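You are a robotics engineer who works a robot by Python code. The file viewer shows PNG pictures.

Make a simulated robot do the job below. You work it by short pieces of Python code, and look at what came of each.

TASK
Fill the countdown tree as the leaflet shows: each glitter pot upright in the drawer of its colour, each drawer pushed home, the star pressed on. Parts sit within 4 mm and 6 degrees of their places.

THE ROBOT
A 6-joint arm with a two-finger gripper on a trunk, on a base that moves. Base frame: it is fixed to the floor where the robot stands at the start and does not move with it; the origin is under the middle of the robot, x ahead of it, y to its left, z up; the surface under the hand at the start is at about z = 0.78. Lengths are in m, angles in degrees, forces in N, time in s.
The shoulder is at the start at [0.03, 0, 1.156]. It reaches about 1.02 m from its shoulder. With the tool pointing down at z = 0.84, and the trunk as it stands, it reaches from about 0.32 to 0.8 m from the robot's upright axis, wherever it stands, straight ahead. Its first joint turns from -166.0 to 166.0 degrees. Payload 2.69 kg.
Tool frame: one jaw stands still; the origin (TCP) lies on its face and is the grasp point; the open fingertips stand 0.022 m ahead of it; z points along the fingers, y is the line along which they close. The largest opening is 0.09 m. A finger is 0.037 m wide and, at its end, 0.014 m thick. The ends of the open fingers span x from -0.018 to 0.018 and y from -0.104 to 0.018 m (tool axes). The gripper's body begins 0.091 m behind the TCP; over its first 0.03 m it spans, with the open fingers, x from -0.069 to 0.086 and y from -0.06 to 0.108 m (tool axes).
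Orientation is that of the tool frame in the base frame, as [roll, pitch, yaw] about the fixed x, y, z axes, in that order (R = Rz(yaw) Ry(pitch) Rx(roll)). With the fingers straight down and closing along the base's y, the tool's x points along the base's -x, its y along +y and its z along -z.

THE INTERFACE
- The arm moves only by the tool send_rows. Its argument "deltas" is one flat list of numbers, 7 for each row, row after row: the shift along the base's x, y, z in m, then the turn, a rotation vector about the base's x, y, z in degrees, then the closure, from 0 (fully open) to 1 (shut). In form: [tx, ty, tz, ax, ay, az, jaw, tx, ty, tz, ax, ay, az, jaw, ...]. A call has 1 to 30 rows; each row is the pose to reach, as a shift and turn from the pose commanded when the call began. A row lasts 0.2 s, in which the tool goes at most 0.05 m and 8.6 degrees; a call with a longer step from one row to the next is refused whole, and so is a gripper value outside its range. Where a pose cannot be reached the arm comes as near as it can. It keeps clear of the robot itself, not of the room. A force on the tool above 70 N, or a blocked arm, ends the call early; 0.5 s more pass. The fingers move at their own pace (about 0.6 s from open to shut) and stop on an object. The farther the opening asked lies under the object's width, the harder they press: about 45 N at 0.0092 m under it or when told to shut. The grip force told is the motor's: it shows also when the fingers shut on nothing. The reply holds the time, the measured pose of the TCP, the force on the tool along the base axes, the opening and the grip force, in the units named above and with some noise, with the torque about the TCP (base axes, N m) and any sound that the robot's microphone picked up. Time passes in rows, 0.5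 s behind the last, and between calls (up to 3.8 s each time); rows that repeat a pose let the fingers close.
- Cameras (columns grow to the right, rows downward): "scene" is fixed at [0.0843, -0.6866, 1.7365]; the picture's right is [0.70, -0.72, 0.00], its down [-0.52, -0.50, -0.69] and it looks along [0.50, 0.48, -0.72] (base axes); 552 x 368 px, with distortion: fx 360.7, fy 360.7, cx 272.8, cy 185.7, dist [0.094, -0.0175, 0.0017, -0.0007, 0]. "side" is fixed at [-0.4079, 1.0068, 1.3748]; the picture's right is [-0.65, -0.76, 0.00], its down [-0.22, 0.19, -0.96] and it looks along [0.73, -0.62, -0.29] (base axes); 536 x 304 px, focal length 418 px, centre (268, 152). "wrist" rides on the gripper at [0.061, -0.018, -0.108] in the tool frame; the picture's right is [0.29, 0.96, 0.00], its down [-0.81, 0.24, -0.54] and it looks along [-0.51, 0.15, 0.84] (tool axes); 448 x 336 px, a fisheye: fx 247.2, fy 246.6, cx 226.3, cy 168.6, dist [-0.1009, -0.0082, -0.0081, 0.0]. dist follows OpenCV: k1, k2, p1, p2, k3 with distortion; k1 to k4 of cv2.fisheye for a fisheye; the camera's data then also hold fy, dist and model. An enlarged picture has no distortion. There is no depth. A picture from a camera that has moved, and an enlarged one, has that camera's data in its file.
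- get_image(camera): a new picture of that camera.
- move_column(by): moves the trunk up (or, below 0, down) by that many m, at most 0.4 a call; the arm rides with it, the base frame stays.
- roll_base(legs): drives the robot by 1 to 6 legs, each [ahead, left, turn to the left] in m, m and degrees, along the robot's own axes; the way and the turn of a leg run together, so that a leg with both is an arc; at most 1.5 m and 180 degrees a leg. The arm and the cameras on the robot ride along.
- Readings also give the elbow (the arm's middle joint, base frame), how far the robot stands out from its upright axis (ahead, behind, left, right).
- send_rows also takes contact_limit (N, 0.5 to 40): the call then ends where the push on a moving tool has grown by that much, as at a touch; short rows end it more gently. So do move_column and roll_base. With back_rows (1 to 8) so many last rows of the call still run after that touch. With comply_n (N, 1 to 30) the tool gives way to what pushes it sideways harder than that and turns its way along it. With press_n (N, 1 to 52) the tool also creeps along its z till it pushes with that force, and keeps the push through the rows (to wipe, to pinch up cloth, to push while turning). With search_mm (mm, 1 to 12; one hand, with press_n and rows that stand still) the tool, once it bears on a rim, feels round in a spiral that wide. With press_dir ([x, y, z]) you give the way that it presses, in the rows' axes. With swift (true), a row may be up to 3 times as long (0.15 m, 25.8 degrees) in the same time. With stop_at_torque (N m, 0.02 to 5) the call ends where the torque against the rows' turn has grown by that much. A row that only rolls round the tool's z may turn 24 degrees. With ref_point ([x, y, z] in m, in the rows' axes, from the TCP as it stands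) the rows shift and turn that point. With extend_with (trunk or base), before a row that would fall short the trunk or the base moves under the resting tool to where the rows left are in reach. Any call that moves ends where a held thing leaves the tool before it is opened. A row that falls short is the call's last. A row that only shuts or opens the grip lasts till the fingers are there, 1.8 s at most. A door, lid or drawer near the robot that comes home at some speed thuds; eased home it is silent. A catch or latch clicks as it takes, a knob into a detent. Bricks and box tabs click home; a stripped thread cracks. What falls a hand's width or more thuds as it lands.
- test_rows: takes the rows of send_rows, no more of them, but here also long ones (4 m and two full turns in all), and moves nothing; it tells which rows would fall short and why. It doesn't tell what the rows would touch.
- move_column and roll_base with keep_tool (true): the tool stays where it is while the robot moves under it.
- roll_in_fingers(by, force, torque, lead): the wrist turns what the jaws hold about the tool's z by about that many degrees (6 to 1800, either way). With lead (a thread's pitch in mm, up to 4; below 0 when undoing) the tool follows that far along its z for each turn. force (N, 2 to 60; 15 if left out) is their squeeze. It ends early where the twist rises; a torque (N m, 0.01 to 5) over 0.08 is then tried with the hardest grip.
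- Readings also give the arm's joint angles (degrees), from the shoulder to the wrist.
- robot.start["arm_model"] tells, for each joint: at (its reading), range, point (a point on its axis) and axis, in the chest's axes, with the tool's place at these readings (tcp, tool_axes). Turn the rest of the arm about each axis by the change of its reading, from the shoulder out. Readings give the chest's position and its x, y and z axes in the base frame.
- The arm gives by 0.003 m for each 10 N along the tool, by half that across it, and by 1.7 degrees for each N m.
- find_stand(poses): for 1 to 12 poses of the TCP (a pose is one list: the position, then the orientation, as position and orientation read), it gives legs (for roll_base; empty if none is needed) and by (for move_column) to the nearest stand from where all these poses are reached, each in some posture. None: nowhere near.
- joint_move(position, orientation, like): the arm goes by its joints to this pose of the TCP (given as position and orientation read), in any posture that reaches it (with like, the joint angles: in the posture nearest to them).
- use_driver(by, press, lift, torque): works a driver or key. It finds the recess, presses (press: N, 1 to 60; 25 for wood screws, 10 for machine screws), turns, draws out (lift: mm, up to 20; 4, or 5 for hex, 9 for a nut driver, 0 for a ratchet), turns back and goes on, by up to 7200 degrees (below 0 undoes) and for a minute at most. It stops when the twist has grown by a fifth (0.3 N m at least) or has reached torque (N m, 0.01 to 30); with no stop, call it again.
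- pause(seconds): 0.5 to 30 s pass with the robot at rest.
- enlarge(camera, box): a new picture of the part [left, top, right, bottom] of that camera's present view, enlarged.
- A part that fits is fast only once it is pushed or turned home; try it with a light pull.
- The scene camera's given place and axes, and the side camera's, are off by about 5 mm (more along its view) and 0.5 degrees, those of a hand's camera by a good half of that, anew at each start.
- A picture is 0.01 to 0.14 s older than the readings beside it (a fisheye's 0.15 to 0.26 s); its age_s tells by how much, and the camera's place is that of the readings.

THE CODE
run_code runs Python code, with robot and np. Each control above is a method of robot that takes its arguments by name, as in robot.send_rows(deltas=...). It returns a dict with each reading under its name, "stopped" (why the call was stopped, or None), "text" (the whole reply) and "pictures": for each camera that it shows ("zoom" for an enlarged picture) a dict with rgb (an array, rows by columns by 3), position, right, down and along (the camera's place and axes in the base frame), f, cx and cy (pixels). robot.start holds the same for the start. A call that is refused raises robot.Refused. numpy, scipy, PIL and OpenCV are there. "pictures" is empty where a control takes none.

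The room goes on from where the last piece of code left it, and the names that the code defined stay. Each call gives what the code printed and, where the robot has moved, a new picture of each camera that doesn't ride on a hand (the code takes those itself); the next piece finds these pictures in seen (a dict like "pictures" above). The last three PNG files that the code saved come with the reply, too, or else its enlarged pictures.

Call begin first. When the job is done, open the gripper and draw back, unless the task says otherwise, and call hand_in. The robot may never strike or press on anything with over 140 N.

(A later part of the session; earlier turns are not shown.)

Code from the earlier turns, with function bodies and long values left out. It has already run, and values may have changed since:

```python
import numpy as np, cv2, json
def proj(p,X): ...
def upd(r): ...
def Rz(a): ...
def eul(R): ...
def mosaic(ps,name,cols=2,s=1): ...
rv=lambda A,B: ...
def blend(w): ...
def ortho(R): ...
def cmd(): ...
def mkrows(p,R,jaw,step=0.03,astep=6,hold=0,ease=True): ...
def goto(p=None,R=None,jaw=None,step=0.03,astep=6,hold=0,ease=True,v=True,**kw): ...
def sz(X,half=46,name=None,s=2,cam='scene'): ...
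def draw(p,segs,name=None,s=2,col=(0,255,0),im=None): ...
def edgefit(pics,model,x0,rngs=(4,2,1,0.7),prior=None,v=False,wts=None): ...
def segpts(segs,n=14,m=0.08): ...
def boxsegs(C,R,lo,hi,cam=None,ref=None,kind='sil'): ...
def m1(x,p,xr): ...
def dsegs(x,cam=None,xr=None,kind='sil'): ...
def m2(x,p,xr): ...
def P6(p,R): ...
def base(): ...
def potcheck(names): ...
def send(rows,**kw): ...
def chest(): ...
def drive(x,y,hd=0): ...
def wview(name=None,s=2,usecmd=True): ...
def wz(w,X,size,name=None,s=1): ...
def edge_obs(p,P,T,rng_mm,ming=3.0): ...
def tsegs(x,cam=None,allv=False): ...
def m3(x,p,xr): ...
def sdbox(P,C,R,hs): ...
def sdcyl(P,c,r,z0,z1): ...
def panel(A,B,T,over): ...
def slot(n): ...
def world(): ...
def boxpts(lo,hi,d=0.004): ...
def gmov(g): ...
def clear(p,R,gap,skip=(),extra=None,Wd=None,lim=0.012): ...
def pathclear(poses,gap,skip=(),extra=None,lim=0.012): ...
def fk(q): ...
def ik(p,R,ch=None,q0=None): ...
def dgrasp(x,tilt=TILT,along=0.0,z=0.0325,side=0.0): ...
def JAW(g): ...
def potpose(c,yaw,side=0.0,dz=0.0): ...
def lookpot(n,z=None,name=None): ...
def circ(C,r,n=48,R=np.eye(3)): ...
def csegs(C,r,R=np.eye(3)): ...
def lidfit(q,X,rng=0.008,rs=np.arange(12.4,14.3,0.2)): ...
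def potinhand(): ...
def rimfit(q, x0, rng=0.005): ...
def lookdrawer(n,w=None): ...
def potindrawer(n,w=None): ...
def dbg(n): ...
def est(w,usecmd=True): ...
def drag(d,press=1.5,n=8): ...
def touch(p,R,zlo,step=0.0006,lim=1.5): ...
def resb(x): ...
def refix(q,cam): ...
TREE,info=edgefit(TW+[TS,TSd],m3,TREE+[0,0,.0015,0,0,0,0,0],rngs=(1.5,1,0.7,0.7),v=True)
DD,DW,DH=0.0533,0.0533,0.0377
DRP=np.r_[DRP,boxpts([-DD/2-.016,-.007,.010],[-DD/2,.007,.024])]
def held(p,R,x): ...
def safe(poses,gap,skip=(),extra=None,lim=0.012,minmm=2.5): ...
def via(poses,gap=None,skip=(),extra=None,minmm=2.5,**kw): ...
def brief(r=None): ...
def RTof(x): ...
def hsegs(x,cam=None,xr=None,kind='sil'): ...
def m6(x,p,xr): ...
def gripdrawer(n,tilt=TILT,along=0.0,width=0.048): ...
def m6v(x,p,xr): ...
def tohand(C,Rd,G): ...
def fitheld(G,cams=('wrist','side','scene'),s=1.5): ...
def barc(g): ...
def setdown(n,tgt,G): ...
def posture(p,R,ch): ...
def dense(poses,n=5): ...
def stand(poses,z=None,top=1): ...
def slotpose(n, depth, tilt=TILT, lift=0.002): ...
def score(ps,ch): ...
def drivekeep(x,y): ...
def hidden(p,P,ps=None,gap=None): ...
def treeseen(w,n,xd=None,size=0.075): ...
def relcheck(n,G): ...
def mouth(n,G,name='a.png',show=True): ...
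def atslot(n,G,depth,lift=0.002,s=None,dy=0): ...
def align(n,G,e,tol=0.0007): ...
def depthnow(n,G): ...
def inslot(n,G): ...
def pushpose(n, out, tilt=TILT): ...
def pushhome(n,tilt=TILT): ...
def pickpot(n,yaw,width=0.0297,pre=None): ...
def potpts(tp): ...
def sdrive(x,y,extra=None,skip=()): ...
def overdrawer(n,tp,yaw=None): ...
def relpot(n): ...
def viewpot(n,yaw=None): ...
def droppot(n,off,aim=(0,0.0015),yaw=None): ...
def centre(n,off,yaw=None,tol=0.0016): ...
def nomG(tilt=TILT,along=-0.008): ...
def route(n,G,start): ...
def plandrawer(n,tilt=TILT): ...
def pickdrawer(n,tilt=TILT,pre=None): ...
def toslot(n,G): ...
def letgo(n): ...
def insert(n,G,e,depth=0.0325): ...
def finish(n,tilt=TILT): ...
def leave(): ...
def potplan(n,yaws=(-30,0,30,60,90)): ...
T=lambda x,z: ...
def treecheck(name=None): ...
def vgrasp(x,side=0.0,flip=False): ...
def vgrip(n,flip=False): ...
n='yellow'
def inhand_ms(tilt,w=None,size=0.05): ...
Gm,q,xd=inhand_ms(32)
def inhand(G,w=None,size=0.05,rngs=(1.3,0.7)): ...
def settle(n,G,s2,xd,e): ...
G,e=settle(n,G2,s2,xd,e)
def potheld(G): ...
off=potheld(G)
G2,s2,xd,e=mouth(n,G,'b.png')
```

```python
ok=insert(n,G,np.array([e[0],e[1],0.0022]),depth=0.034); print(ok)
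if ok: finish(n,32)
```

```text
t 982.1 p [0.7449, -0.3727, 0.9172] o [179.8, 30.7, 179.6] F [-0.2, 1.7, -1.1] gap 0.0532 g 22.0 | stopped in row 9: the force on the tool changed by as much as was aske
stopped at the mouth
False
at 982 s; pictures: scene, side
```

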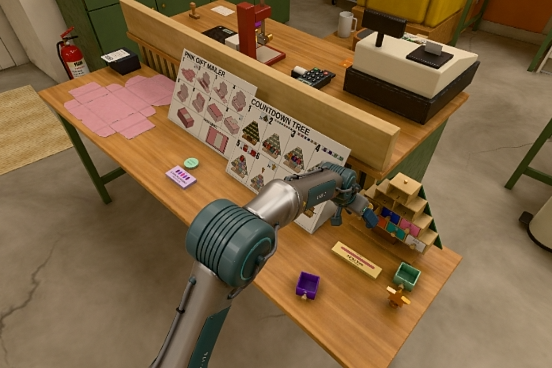

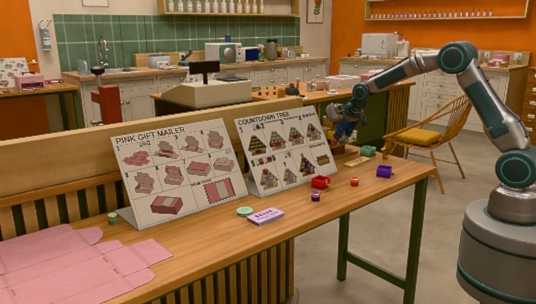

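```python
r=upd(robot.pause(seconds=1)); print(r['mean force'],r['moment'])
G2,s2,xd,e=mouth(n,G,'b.png')
r=goto(cmd()[0]+[0.004,0.001,0.0005],step=0.0008,hold=2,contact_limit=3); b=depthnow(n,G)
G2,s2,xd,e=mouth(n,G)
```

```text
[-1.11, 1.23, -1.2] [0.06, 0.03, 0.0]
in hand: shift [-0.1 -0.  -0. ] rpy [ 0.1  0.4 -0.3] bottom [ 0.7815 -0.3992  0.8854] [(88, 0.04, 0.73)]
slot seen [ 0.  -0.1 -0.5] (124, 0.05) back-bottom rel. slot [ 1.2 -1.1  1.3] front [-52.1  -0.9   1.6]
t 984.6 p [0.7451, -0.3712, 0.9175] o [179.8, 30.7, 179.7] F [0.4, 1.5, -0.1] gap 0.0532 g 22.2 | stopped in row 5: the force on the tool changed by as much as was aske
back-bottom by reading [2.2 0.2 1.1]
in hand: shift [-0.1 -0.  -0.1] rpy [-0.   0.3 -0.1] bottom [ 0.7822 -0.3978  0.8854] [(88, 0.04, 0.73)]
slot seen [ 0.  -0.3 -0.6] (120, 0.07) back-bottom rel. slot [1.9 0.5 1.4] front [-51.4   0.7   1.7]
at 985 s; pictures: scene, side, b.png, a.png
```

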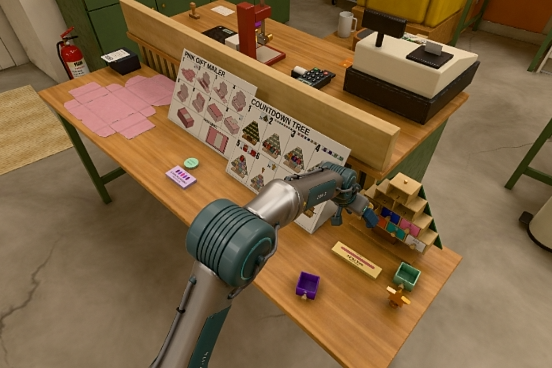

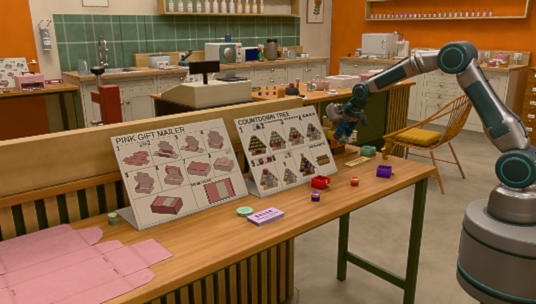

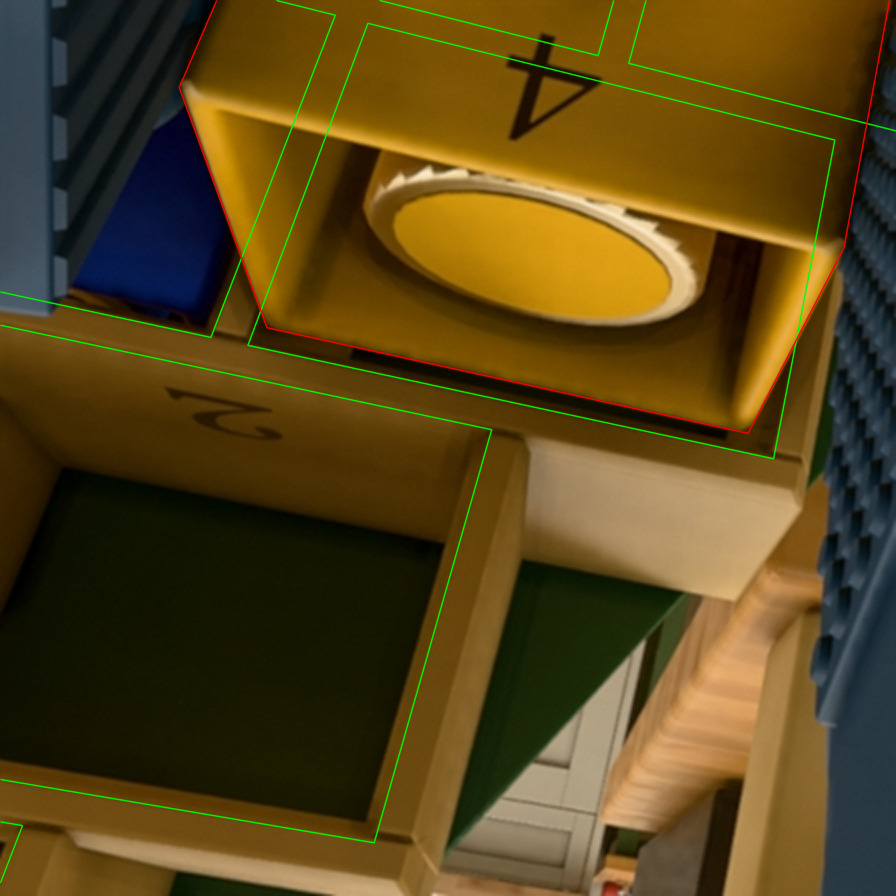

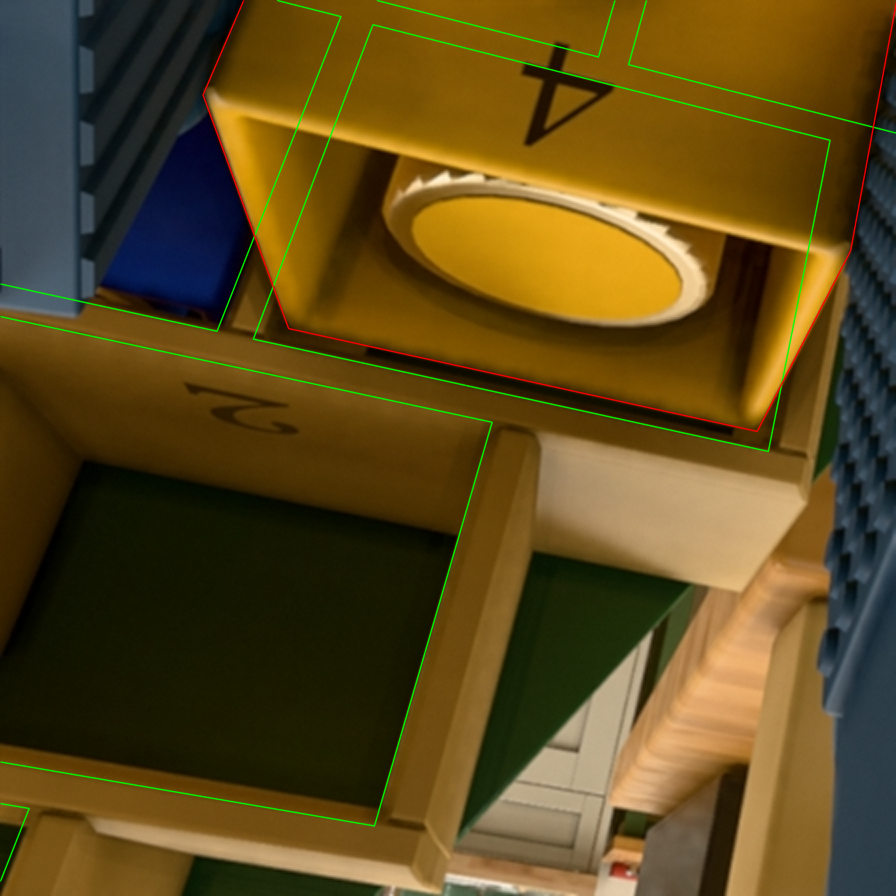

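```python
r=upd(robot.pause(seconds=1)); print(r['mean force'],r['moment'])
X=slot(n)+[0,0,0.02]
a=sz(X,45,cam='side'); u,v=proj(a,X)[0].astype(int); 
im=cv2.resize(a['rgb'],None,fx=6,fy=6,interpolation=cv2.INTER_CUBIC); im2=draw(a,tsegs(TREE),s=6); draw(a,hsegs(xd,a['position'],xd,'vis'),s=6,col=(255,0,0),im=im2)
cr=lambda I:I[(v-60)*6:(v+60)*6,(u-60)*6:(u+70)*6]; mosaic([cr(im),cr(im2)],'a.png')
a=sz(X,46); u,v=proj(a,X)[0].astype(int)
im=cv2.resize(a['rgb'],None,fx=4,fy=4,interpolation=cv2.INTER_CUBIC); im2=draw(a,tsegs(TREE),s=4); draw(a,hsegs(xd,a['position'],xd,'vis'),s=4,col=(255,0,0),im=im2)
cr=lambda I:I[(v-80)*4:(v+110)*4,(u-110)*4:(u+90)*4]; mosaic([cr(im),cr(im2)],'b.png')
```

```text
[1.06, 1.48, 0.07] [-0.01, -0.01, 0.15]
at 986 s; pictures: scene, side, a.png, b.png
```

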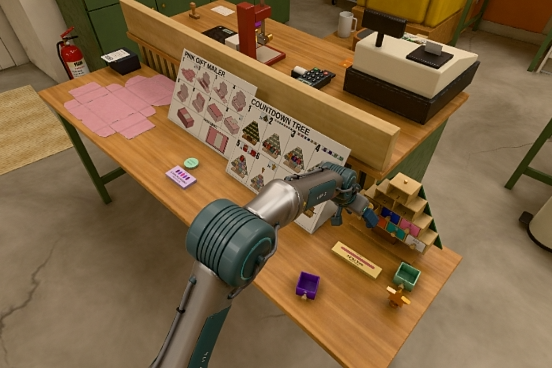

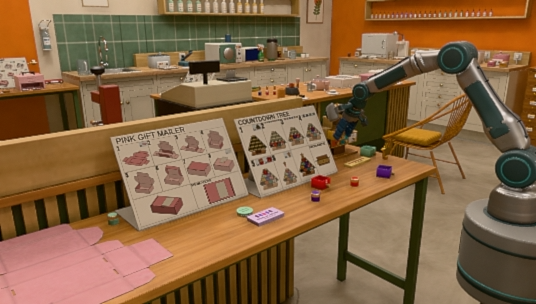

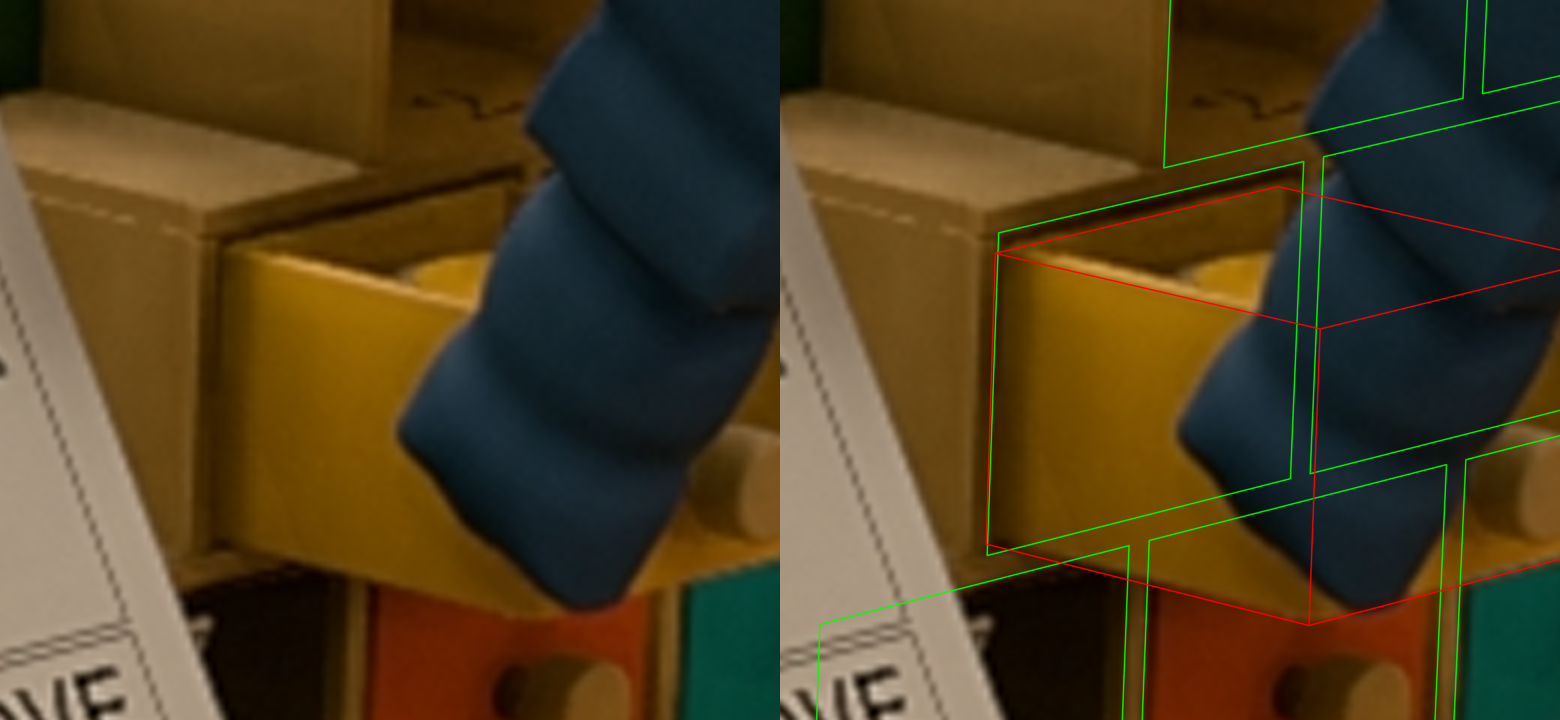

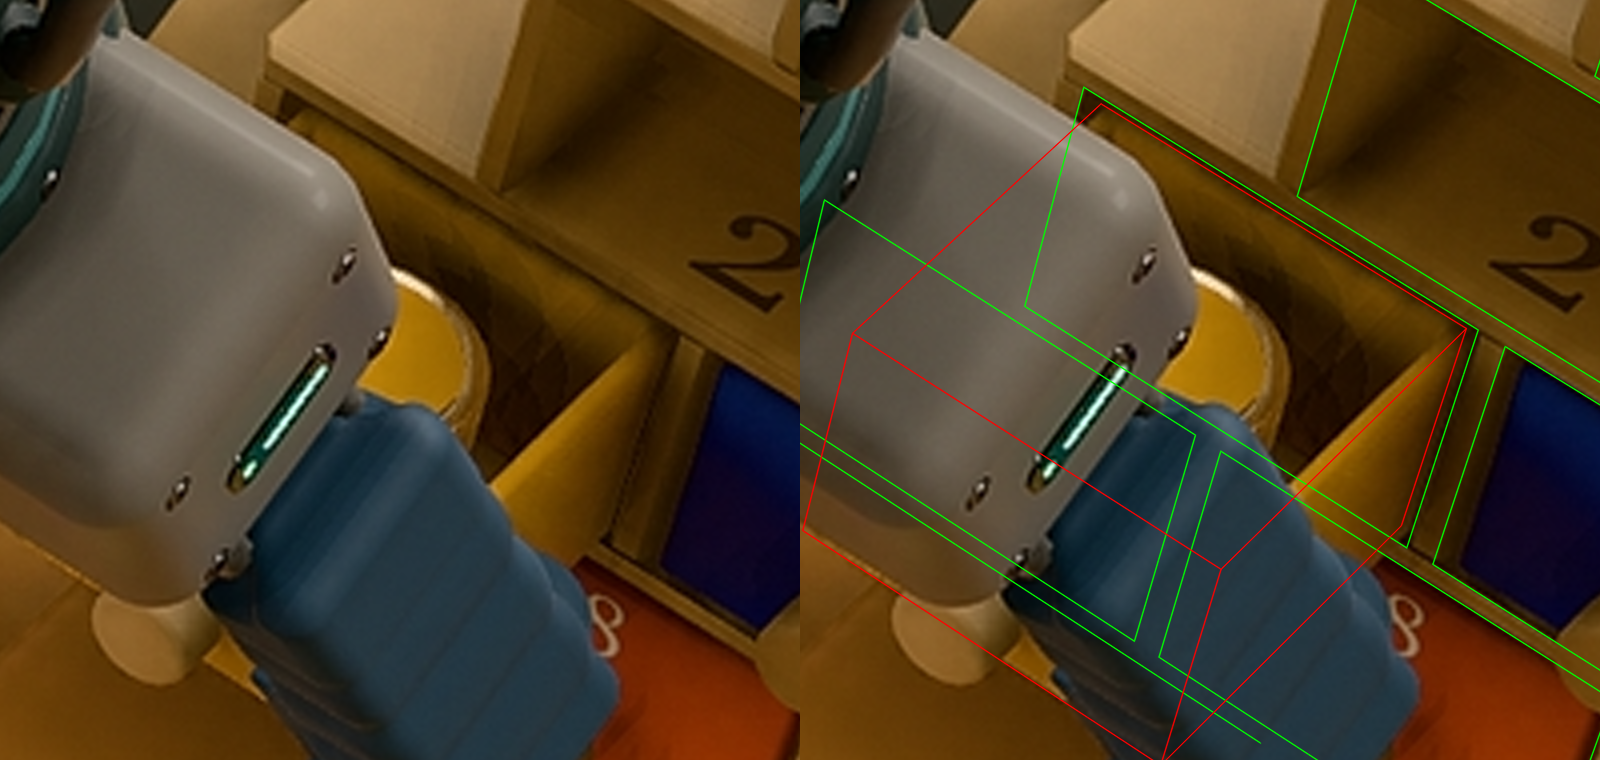

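```python
r=goto(cmd()[0]+[0,0.0013,0.0003],step=0.0006,hold=3)
def slideon(n,G,depth):
    b=depthnow(n,G); R=cmd()[1]; goal=cmd()[0]+[depth-b[0],0,0]; F0=np.array([0,0,-0.5])
    for it in range(6):
        r=goto(goal,R,step=0.0012,hold=2,contact_limit=3.0,v=False); b=depthnow(n,G)
        if not r['stopped'] or b[0]>depth-0.0012: brief(r); return True
        r=upd(robot.pause(seconds=0.8)); F=np.array(r['mean force'])-F0; print('force',F.round(2),r['moment'])
        if F[0]<-2: return False
        d=np.array([0,F[1],F[2]]); d=d/np.linalg.norm(d)*0.0012 if np.linalg.norm(d)>0.5 else d*0
        goto(cmd()[0]+d,R,step=0.0006,hold=1,v=False); goal=np.r_[goal[0],cmd()[0][1:]]
    return False
ok=slideon(n,G,0.034); print(ok)
inslot(n,G)
```

```text
t 987.2 p [0.7433, -0.3711, 0.9197] o [179.9, 30.7, 179.5] F [-0.3, 0.6, 0.0] gap 0.0532 g 22.4 |  mean force: [-0.21, 0.35, -0.41]
back-bottom by reading [0.2 0.  3.3]
back-bottom by reading [35.8 -0.7  1.5]
t 994.2 p [0.7789, -0.3718, 0.918] o [179.9, 30.6, 179.5] F [0.3, 0.4, -0.8] gap 0.0532 g 22.2 |  mean force: [-0.06, -0.11, -1.06]
True
at 994 s; pictures: scene, side, b.png
```

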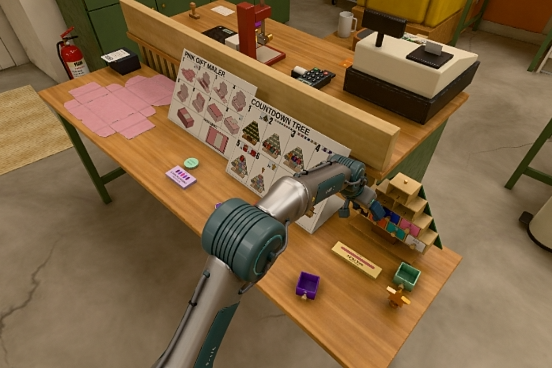

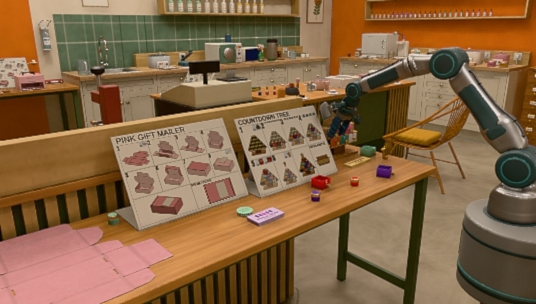

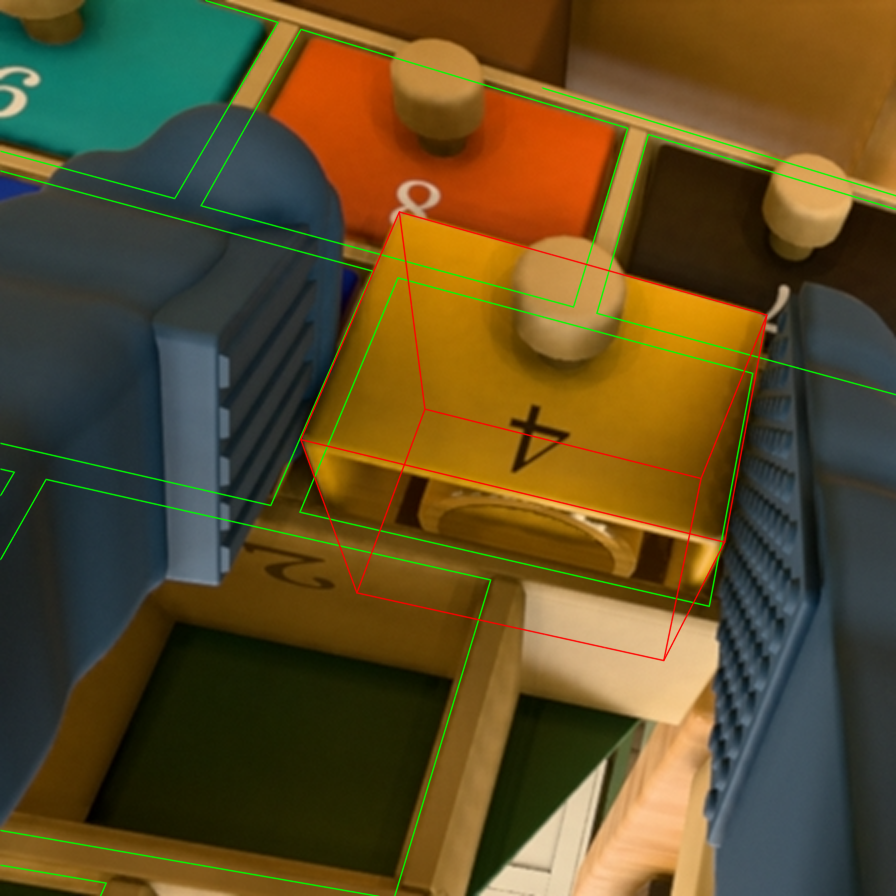

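```python
finish(n,32)
```

```text
t 996.3 p [0.779, -0.3715, 0.916] o [179.9, 30.6, 179.5] F [-0.6, -0.5, 0.0] gap 0.0598 g 0.4 |  mean force: [0.08, -0.05, 0.01]
t 1006.8 p [0.7623, -0.4031, 0.9107] o [-179.7, 32.2, -179.7] F [-0.2, -0.4, -0.1] gap 0.0121 g 0.2 | 
t 1010.2 p [0.7681, -0.4026, 0.9102] o [-179.6, 32.1, -179.7] F [-1.2, 0.5, 0.1] gap 0.0121 g 0.0 | stopped in row 14: the force on the tool changed by as much as was ask
past nominal home by mm [ 1.4  0.3 -0.3] [-1.5, 0.4, -0.3]
at 1014 s; pictures: scene, side, a.png
```

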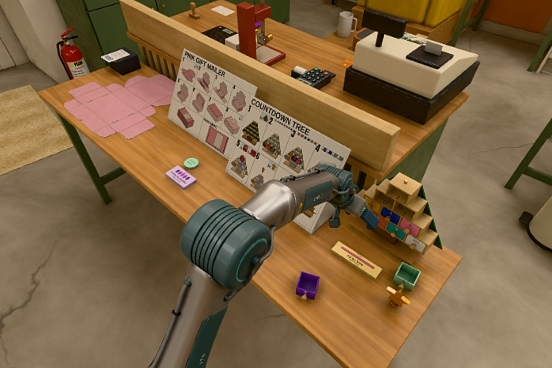

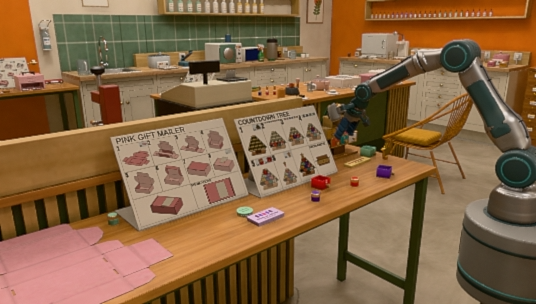

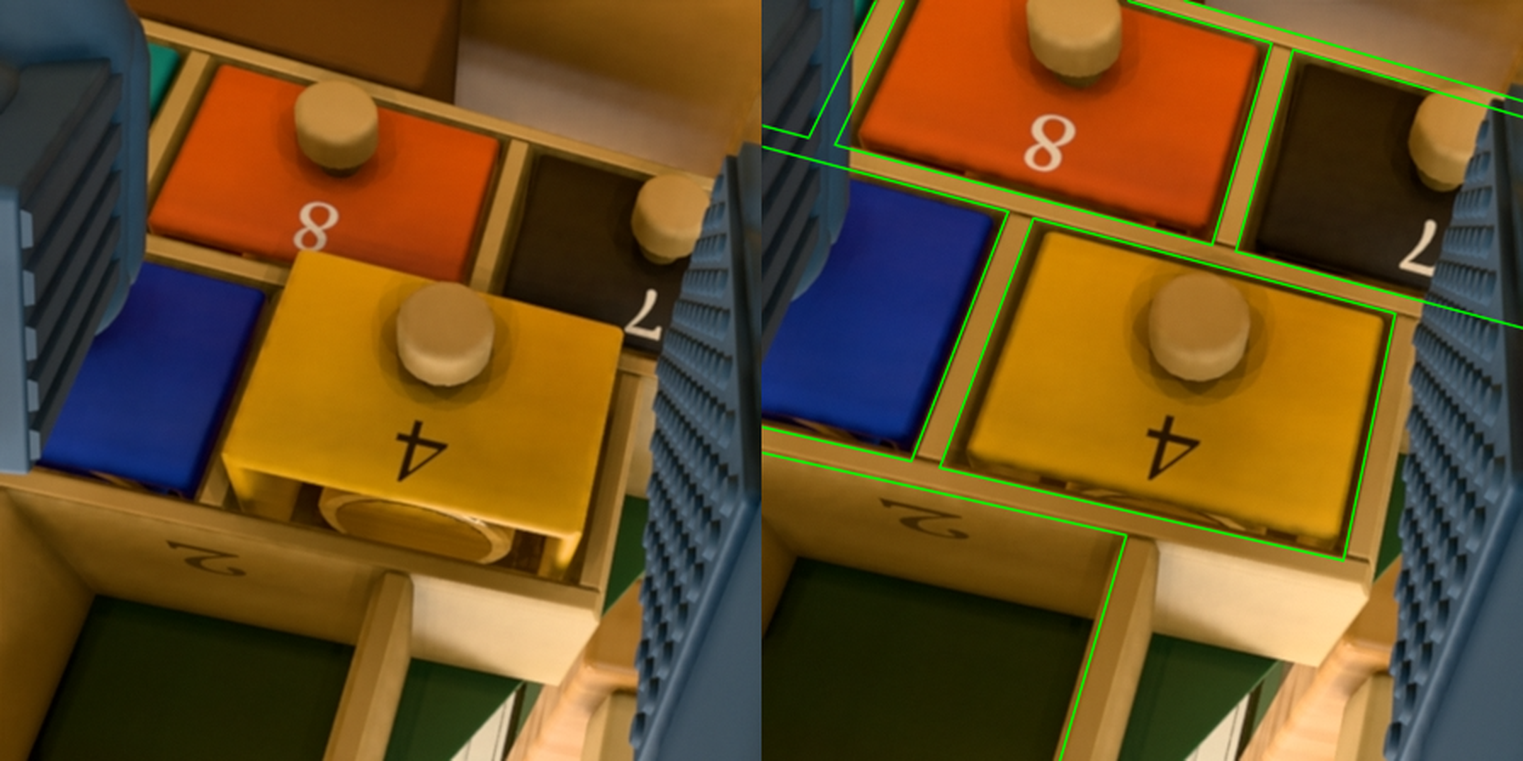

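```python
leave(); n='purple'; potplan(n,(15,))
tp,ims=pickpot(n,20,width=0.0280); 
goto(np.r_[cmd()[0][:2],0.885],step=0.015,v=False)
treecheck('b.png')
tp,x1,off,im=overdrawer(n,tp); mosaic(ims+[im],'a.png',3,1.2)
```

```text
at [0.5586, -0.4006, 0.9499] [179.9, 0.2, 179.7] q [-4.0, 17.8, 0.0, 97.0, 0.1, 64.9, 4.3] gap 0.0592
15 {}
at [0.5221, 0.0135, 0.8592] [180.0, -0.1, -160.1] q [-42.8, 41.7, 0.0, 72.1, 0.1, 66.0, 23.0] gap 0.0455
lid [0.2 1.  0. ] 13.38 [(48, 0.02, 1.0)]
before closing [  0.9 -19.3   2.6] 13.31
t 1029.7 p [0.5232, 0.0106, 0.8131] o [179.9, -0.3, -160.1] F [0.4, 0.1, 0.1] gap 0.0315 g 15.7 |  mean force: [-0.07, 0.05, -0.16]
pot in tool [ -0.1 -15.6   2.5] 13.4 [(48, 0.03, 1.0)]
tree moved [0.17 0.03 0.07] [(328, 0.17, 0.78)]
at [0.5131, -0.3853, 0.885] [179.7, -0.1, -154.6] q [-6.3, 16.2, 0.0, 110.3, 0.2, 53.5, -19.1] gap 0.0315
at [0.5128, -0.3862, 0.8635] [179.7, -0.1, -154.6] q [-6.2, 17.8, 0.0, 111.8, 0.2, 50.3, -19.2] gap 0.0315
pot in tool [ -0.1 -15.6   2.5] 13.37 drawer d [ 0.7 -1.3  0.4] [(46, 0.06, 0.44)] pot over drawer [-0.2  0.4]
at 1039 s; pictures: scene, side, b.png, a.png
```

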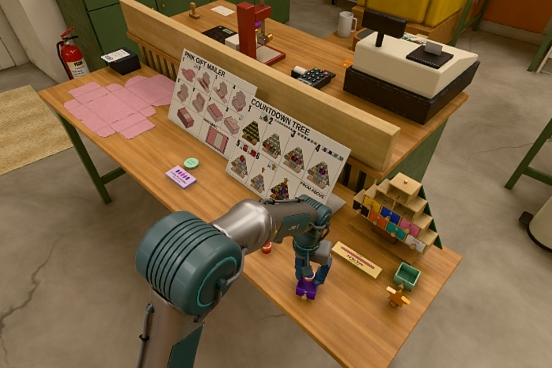

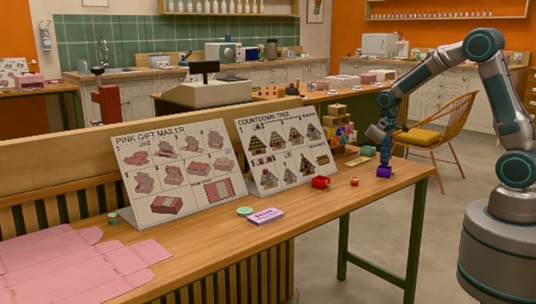

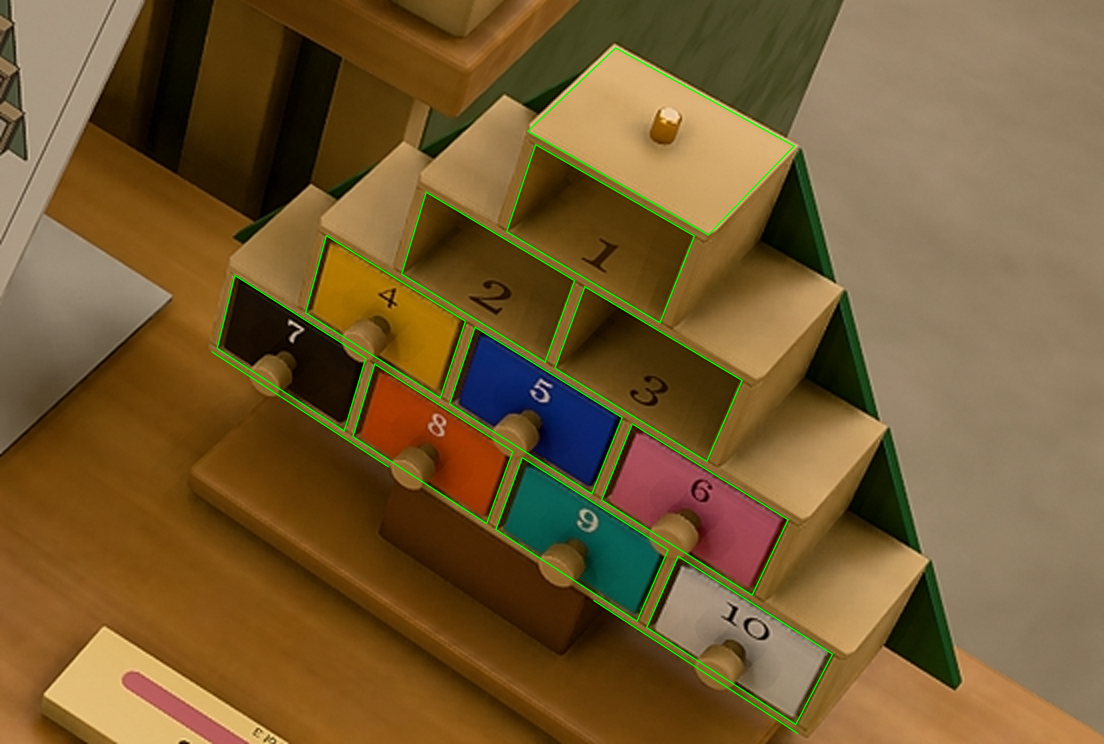

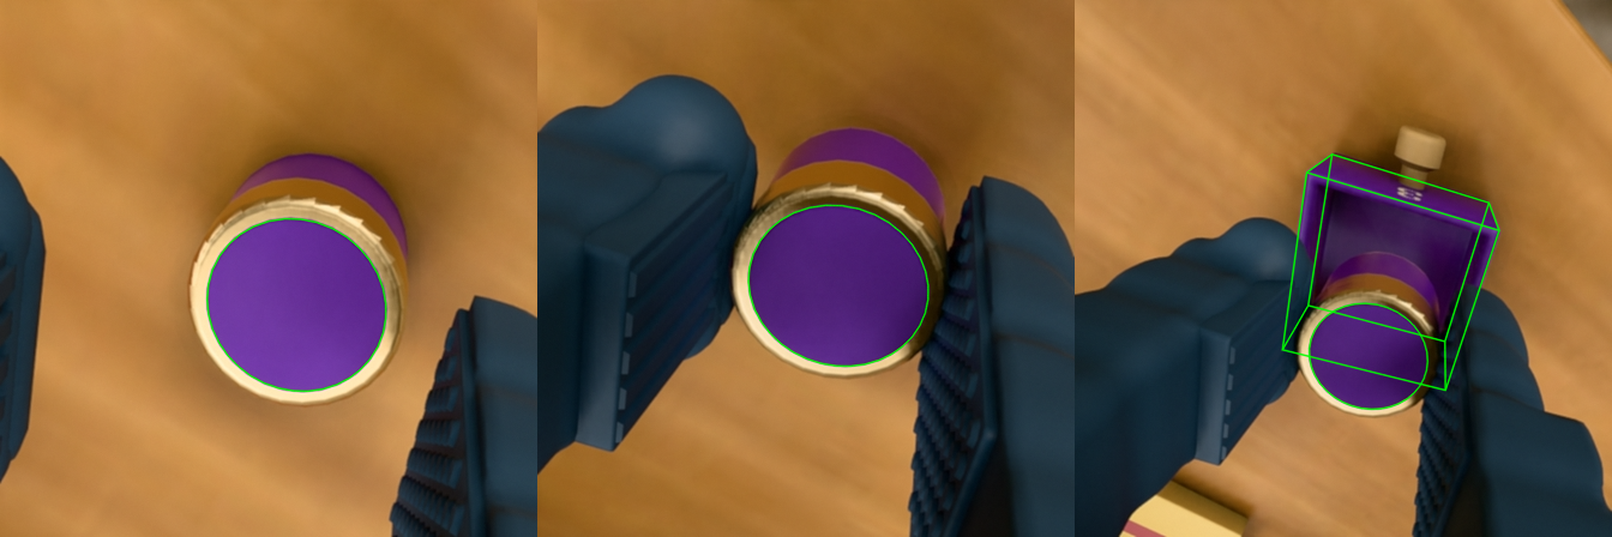

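```python
off,ims=droppot(n,off,aim=(0,0.001))
off,ims2=centre(n,off); mosaic(ims+ims2,'a.png',3,1.2)
st=plandrawer(n)
```

```text
pot in tool [ -0.1 -15.6   2.5] 13.36 drawer d [0.5 0.3 1.4] [(42, 0.06, 0.45)] pot over drawer [-0.6  2. ]
pot in tool [ -0.1 -15.6   2.5] 13.37 drawer d [-0.3 -0.8  1.3] [(41, 0.06, 0.43)] pot over drawer [0.6 1.2]
t 1044.2 p [0.5111, -0.385, 0.8415] o [179.7, -0.1, -154.6] F [-0.1, 0.4, 1.1] gap 0.0371 g 0.0 |  mean force: [-0.06, 0.13, 0.06]
at [0.5351, -0.3705, 0.8862] [-179.9, 0.0, -153.3] q [-7.8, 19.2, 0.0, 105.7, -0.1, 54.9, -18.7] gap 0.0601
purple drawer [ 0.5183 -0.4006 25.6329] [-0.5 -0.7 -1.1] [(64, 0.04, 0.67)] pot offset mm [-4.2 -2.6] 13.58 [(48, 0.02, 1.0)]
moved in the fall [-4.8 -3.8]
at [0.5221, -0.4138, 0.8644] [180.0, -0.2, -154.2] q [-3.0, 18.5, 0.0, 110.4, 0.0, 51.0, -22.6] gap 0.0072
t 1053.6 p [0.5204, -0.4091, 0.8363] o [180.0, -0.1, -154.2] F [-0.4, -0.1, 0.5] gap 0.0072 g 0.1 | stopped in row 15: the force on the tool changed by as much as was ask
note: read-cmd [ 1.1 -1.3 -0.8]
t 1055.8 p [0.5243, -0.406, 0.8355] o [180.0, -0.1, -154.2] F [-0.3, -1.1, 3.1] gap 0.0072 g 0.0 | 
at [0.5357, -0.3698, 0.885] [-179.7, 0.2, -154.7] q [-7.9, 19.1, 0.0, 106.1, -0.2, 54.3, -17.2] gap 0.0598
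purple drawer [ 0.5185 -0.3998 25.4317] [ 0.3  0.8 -0.2] [(81, 0.12, 0.67)] pot offset mm [-0.5 -0.3] 13.54 [(48, 0.03, 1.0)]
grasp clear {} route {} end {'fix:tree': 3.4, 'mov:tree': 9.1} push {}
here 5.4 best [[0.08, -0.12, 18.8, 57.0, 115.0, 42.0], [0.04, -0.16, 18.5, 52.0, 115.0, 39.0]]
at 1061 s; pictures: scene, side, a.png
```

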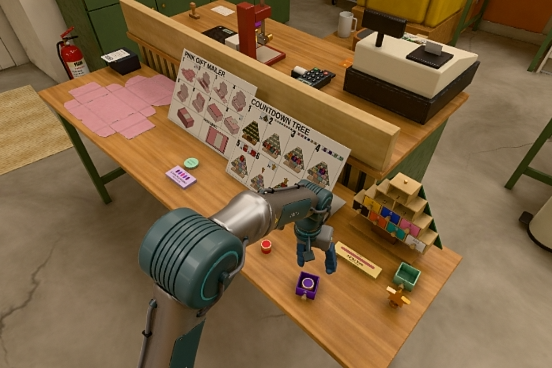

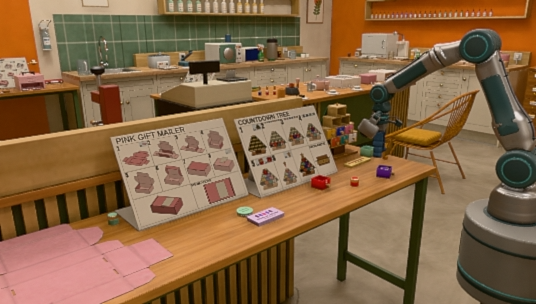

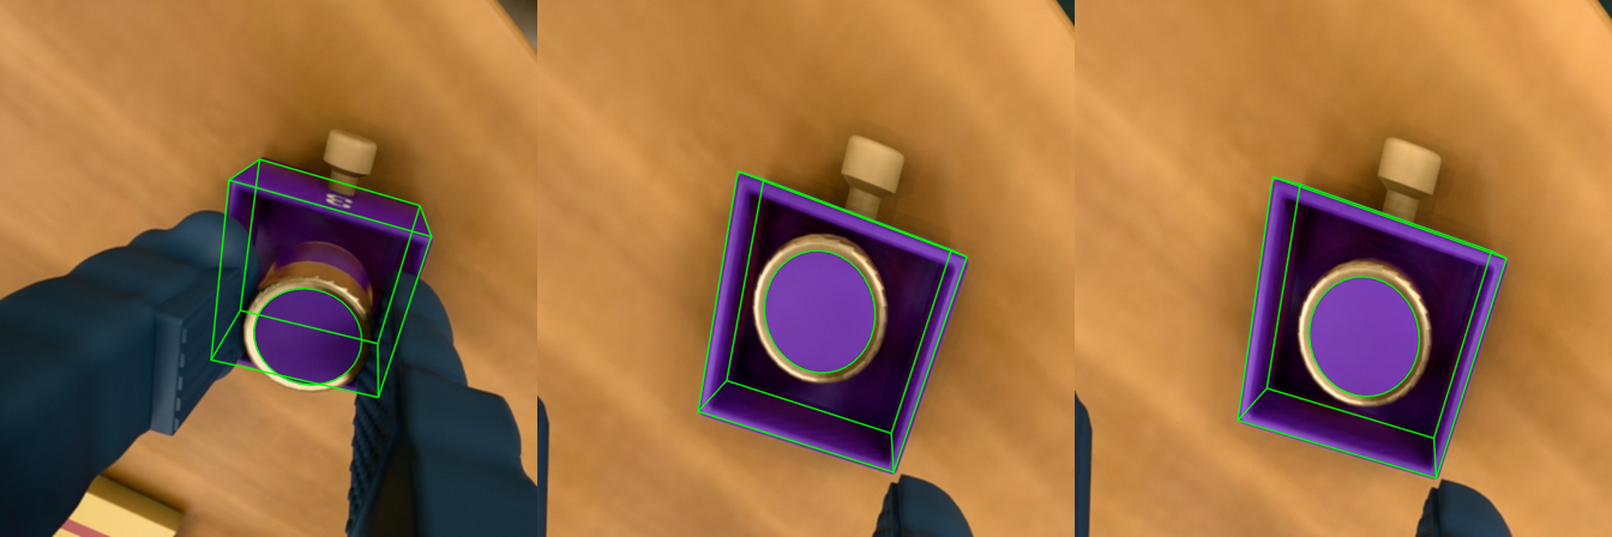

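```python
_mouth=mouth
def mouth(n,G,name='a.png',show=True):
    G2,s2,xd,e=_mouth(n,G,name,show); return G2,s2,xd,e-[0,0.0006,0]
def toslot(n,G):
    via(route(n,G,cmd()),skip=['d_'+n],extra=DRP@G[1].T+G[0],step=0.02,astep=4)
    G,im,xd=inhand(G)
    goto(*atslot(n,G,-0.0035,dy=0.0004),step=0.002,hold=2,contact_limit=2.5,v=False)
    return mouth(n,G)
goto(np.r_[0.52,cmd()[0][1],0.94],v=False)
sdrive(0.04,-0.18)
G,ims=pickdrawer(n); mosaic(ims,'b.png',2,1.5)
G2,s2,xd,e=toslot(n,G)
G,e=settle(n,G2,s2,xd,e)
print(clear(*atslot(n,G,0.0325),0.06)); off=potheld(G)
```

```text
chest [ 0.0425 -0.1806  0.9356] tcp [0.5516, -0.1139, 0.9375] [-179.7, 0.3, -154.8]
at [0.4738, -0.3882, 0.8593] [179.9, 29.9, -154.5] q [40.9, 11.5, 0.0, 128.2, 48.2, 37.8, -104.9] gap 0.0638
purple drawer [ 0.5192 -0.3992 25.1351] [ 0.7  0.6 -0.3] [(80, 0.08, 0.94)] pot offset mm [ 0.2 -0.7] 13.53 [(48, 0.02, 1.0)]
clear {'fix:d_purple': 4.8}
at [0.4756, -0.3858, 0.8446] [179.8, 29.9, -154.9] q [40.5, 13.1, 0.0, 129.0, 50.8, 35.9, -107.2] gap 0.0638
t 1076.0 p [0.4759, -0.39, 0.8108] o [-179.7, 30.1, -154.8] F [1.1, 0.0, -0.3] gap 0.0533 g 25.7 |  mean force: [-0.22, -0.08, -0.2]
in hand: shift [-1.1  0.5  0.6] rpy [-0.3  1.9 24.7] bottom [ 0.518  -0.3997  0.7929] [(87, 0.1, 0.69)]
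at [0.7343, -0.4623, 0.9635] [-180.0, 32.1, -179.6] q [27.7, 30.7, 0.0, 80.5, 22.0, 41.7, -41.1] gap 0.0533
in hand: shift [0.5 0.2 0.3] rpy [ 0.2 -2.2  0.3] bottom [ 0.7694 -0.4891  0.9329] [(87, 0.03, 0.72)]
in hand: shift [ 0.2 -0.  -0. ] rpy [ 0.1  0.1 -0.1] bottom [ 0.7778 -0.4897  0.9316] [(86, 0.03, 0.71)]
slot seen [0. 0. 0.] (85, 0.14) back-bottom rel. slot [-2.2  0.1  1.8] front [-55.5   0.2   1.9]
{'fix:tree': 3.5, 'mov:tree': 8.2}
in hand: shift [ 0.  0. -0.] rpy [ 0.1  0.1 -0.1] bottom [ 0.7778 -0.4897  0.9316] [(86, 0.03, 0.7)]
pot in held drawer [ 1.3 -1.1] 13.67 [(47, 0.1, 0.94)]
at 1087 s; pictures: scene, side, b.png, a.png
```

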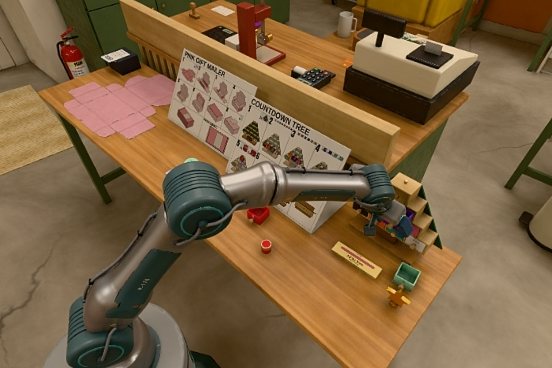

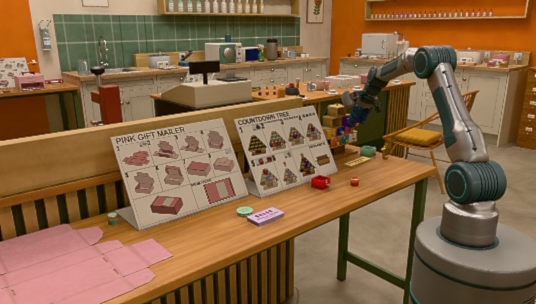

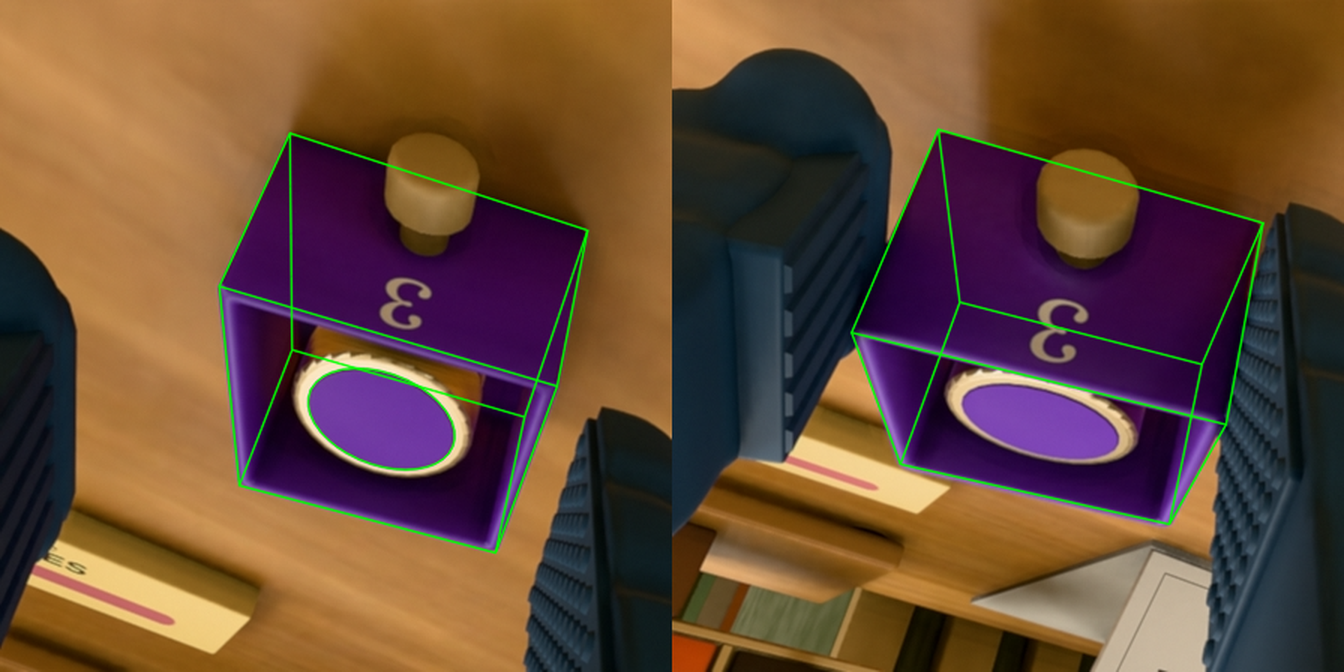

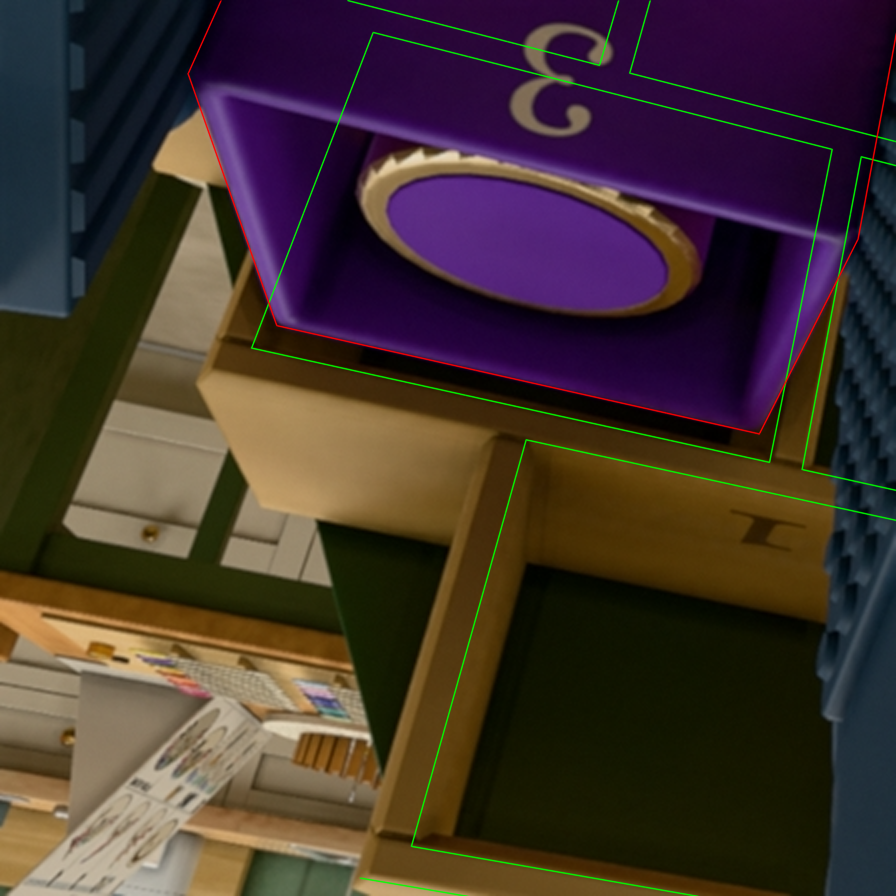

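```python
print(n, G[0], e)
ok=insert(n,G,e)
print(ok)
if ok: finish(n)
```

```text
purple [-0.0138 -0.0263  0.0444] [-0.0022 -0.0005  0.0018]
back-bottom by reading [31.8  0.1  0.4]
t 1093.5 p [0.7776, -0.4631, 0.9614] o [-179.8, 30.3, 179.7] F [-0.1, -1.4, 1.4] gap 0.0533 g 25.9 |  mean force: [-0.55, 0.06, 1.78]
True
t 1095.4 p [0.7789, -0.4628, 0.9602] o [-179.9, 29.9, 179.8] F [-0.4, 0.7, 0.6] gap 0.06 g 0.1 |  mean force: [-0.06, 0.15, 0.51]
t 1104.7 p [0.7634, -0.4935, 0.9564] o [180.0, 29.9, 179.8] F [0.1, 0.3, 0.4] gap 0.0122 g 0.0 | 
t 1107.9 p [0.7668, -0.4943, 0.9558] o [180.0, 29.9, 179.8] F [0.3, -0.6, 0.6] gap 0.0122 g 0.0 | stopped in row 13: the force on the tool changed by as much as was ask
past nominal home by mm [-0.1  0.5 -0.9] [0.11, 0.16, -0.23]
at 1112 s; pictures: scene, side, a.png
```

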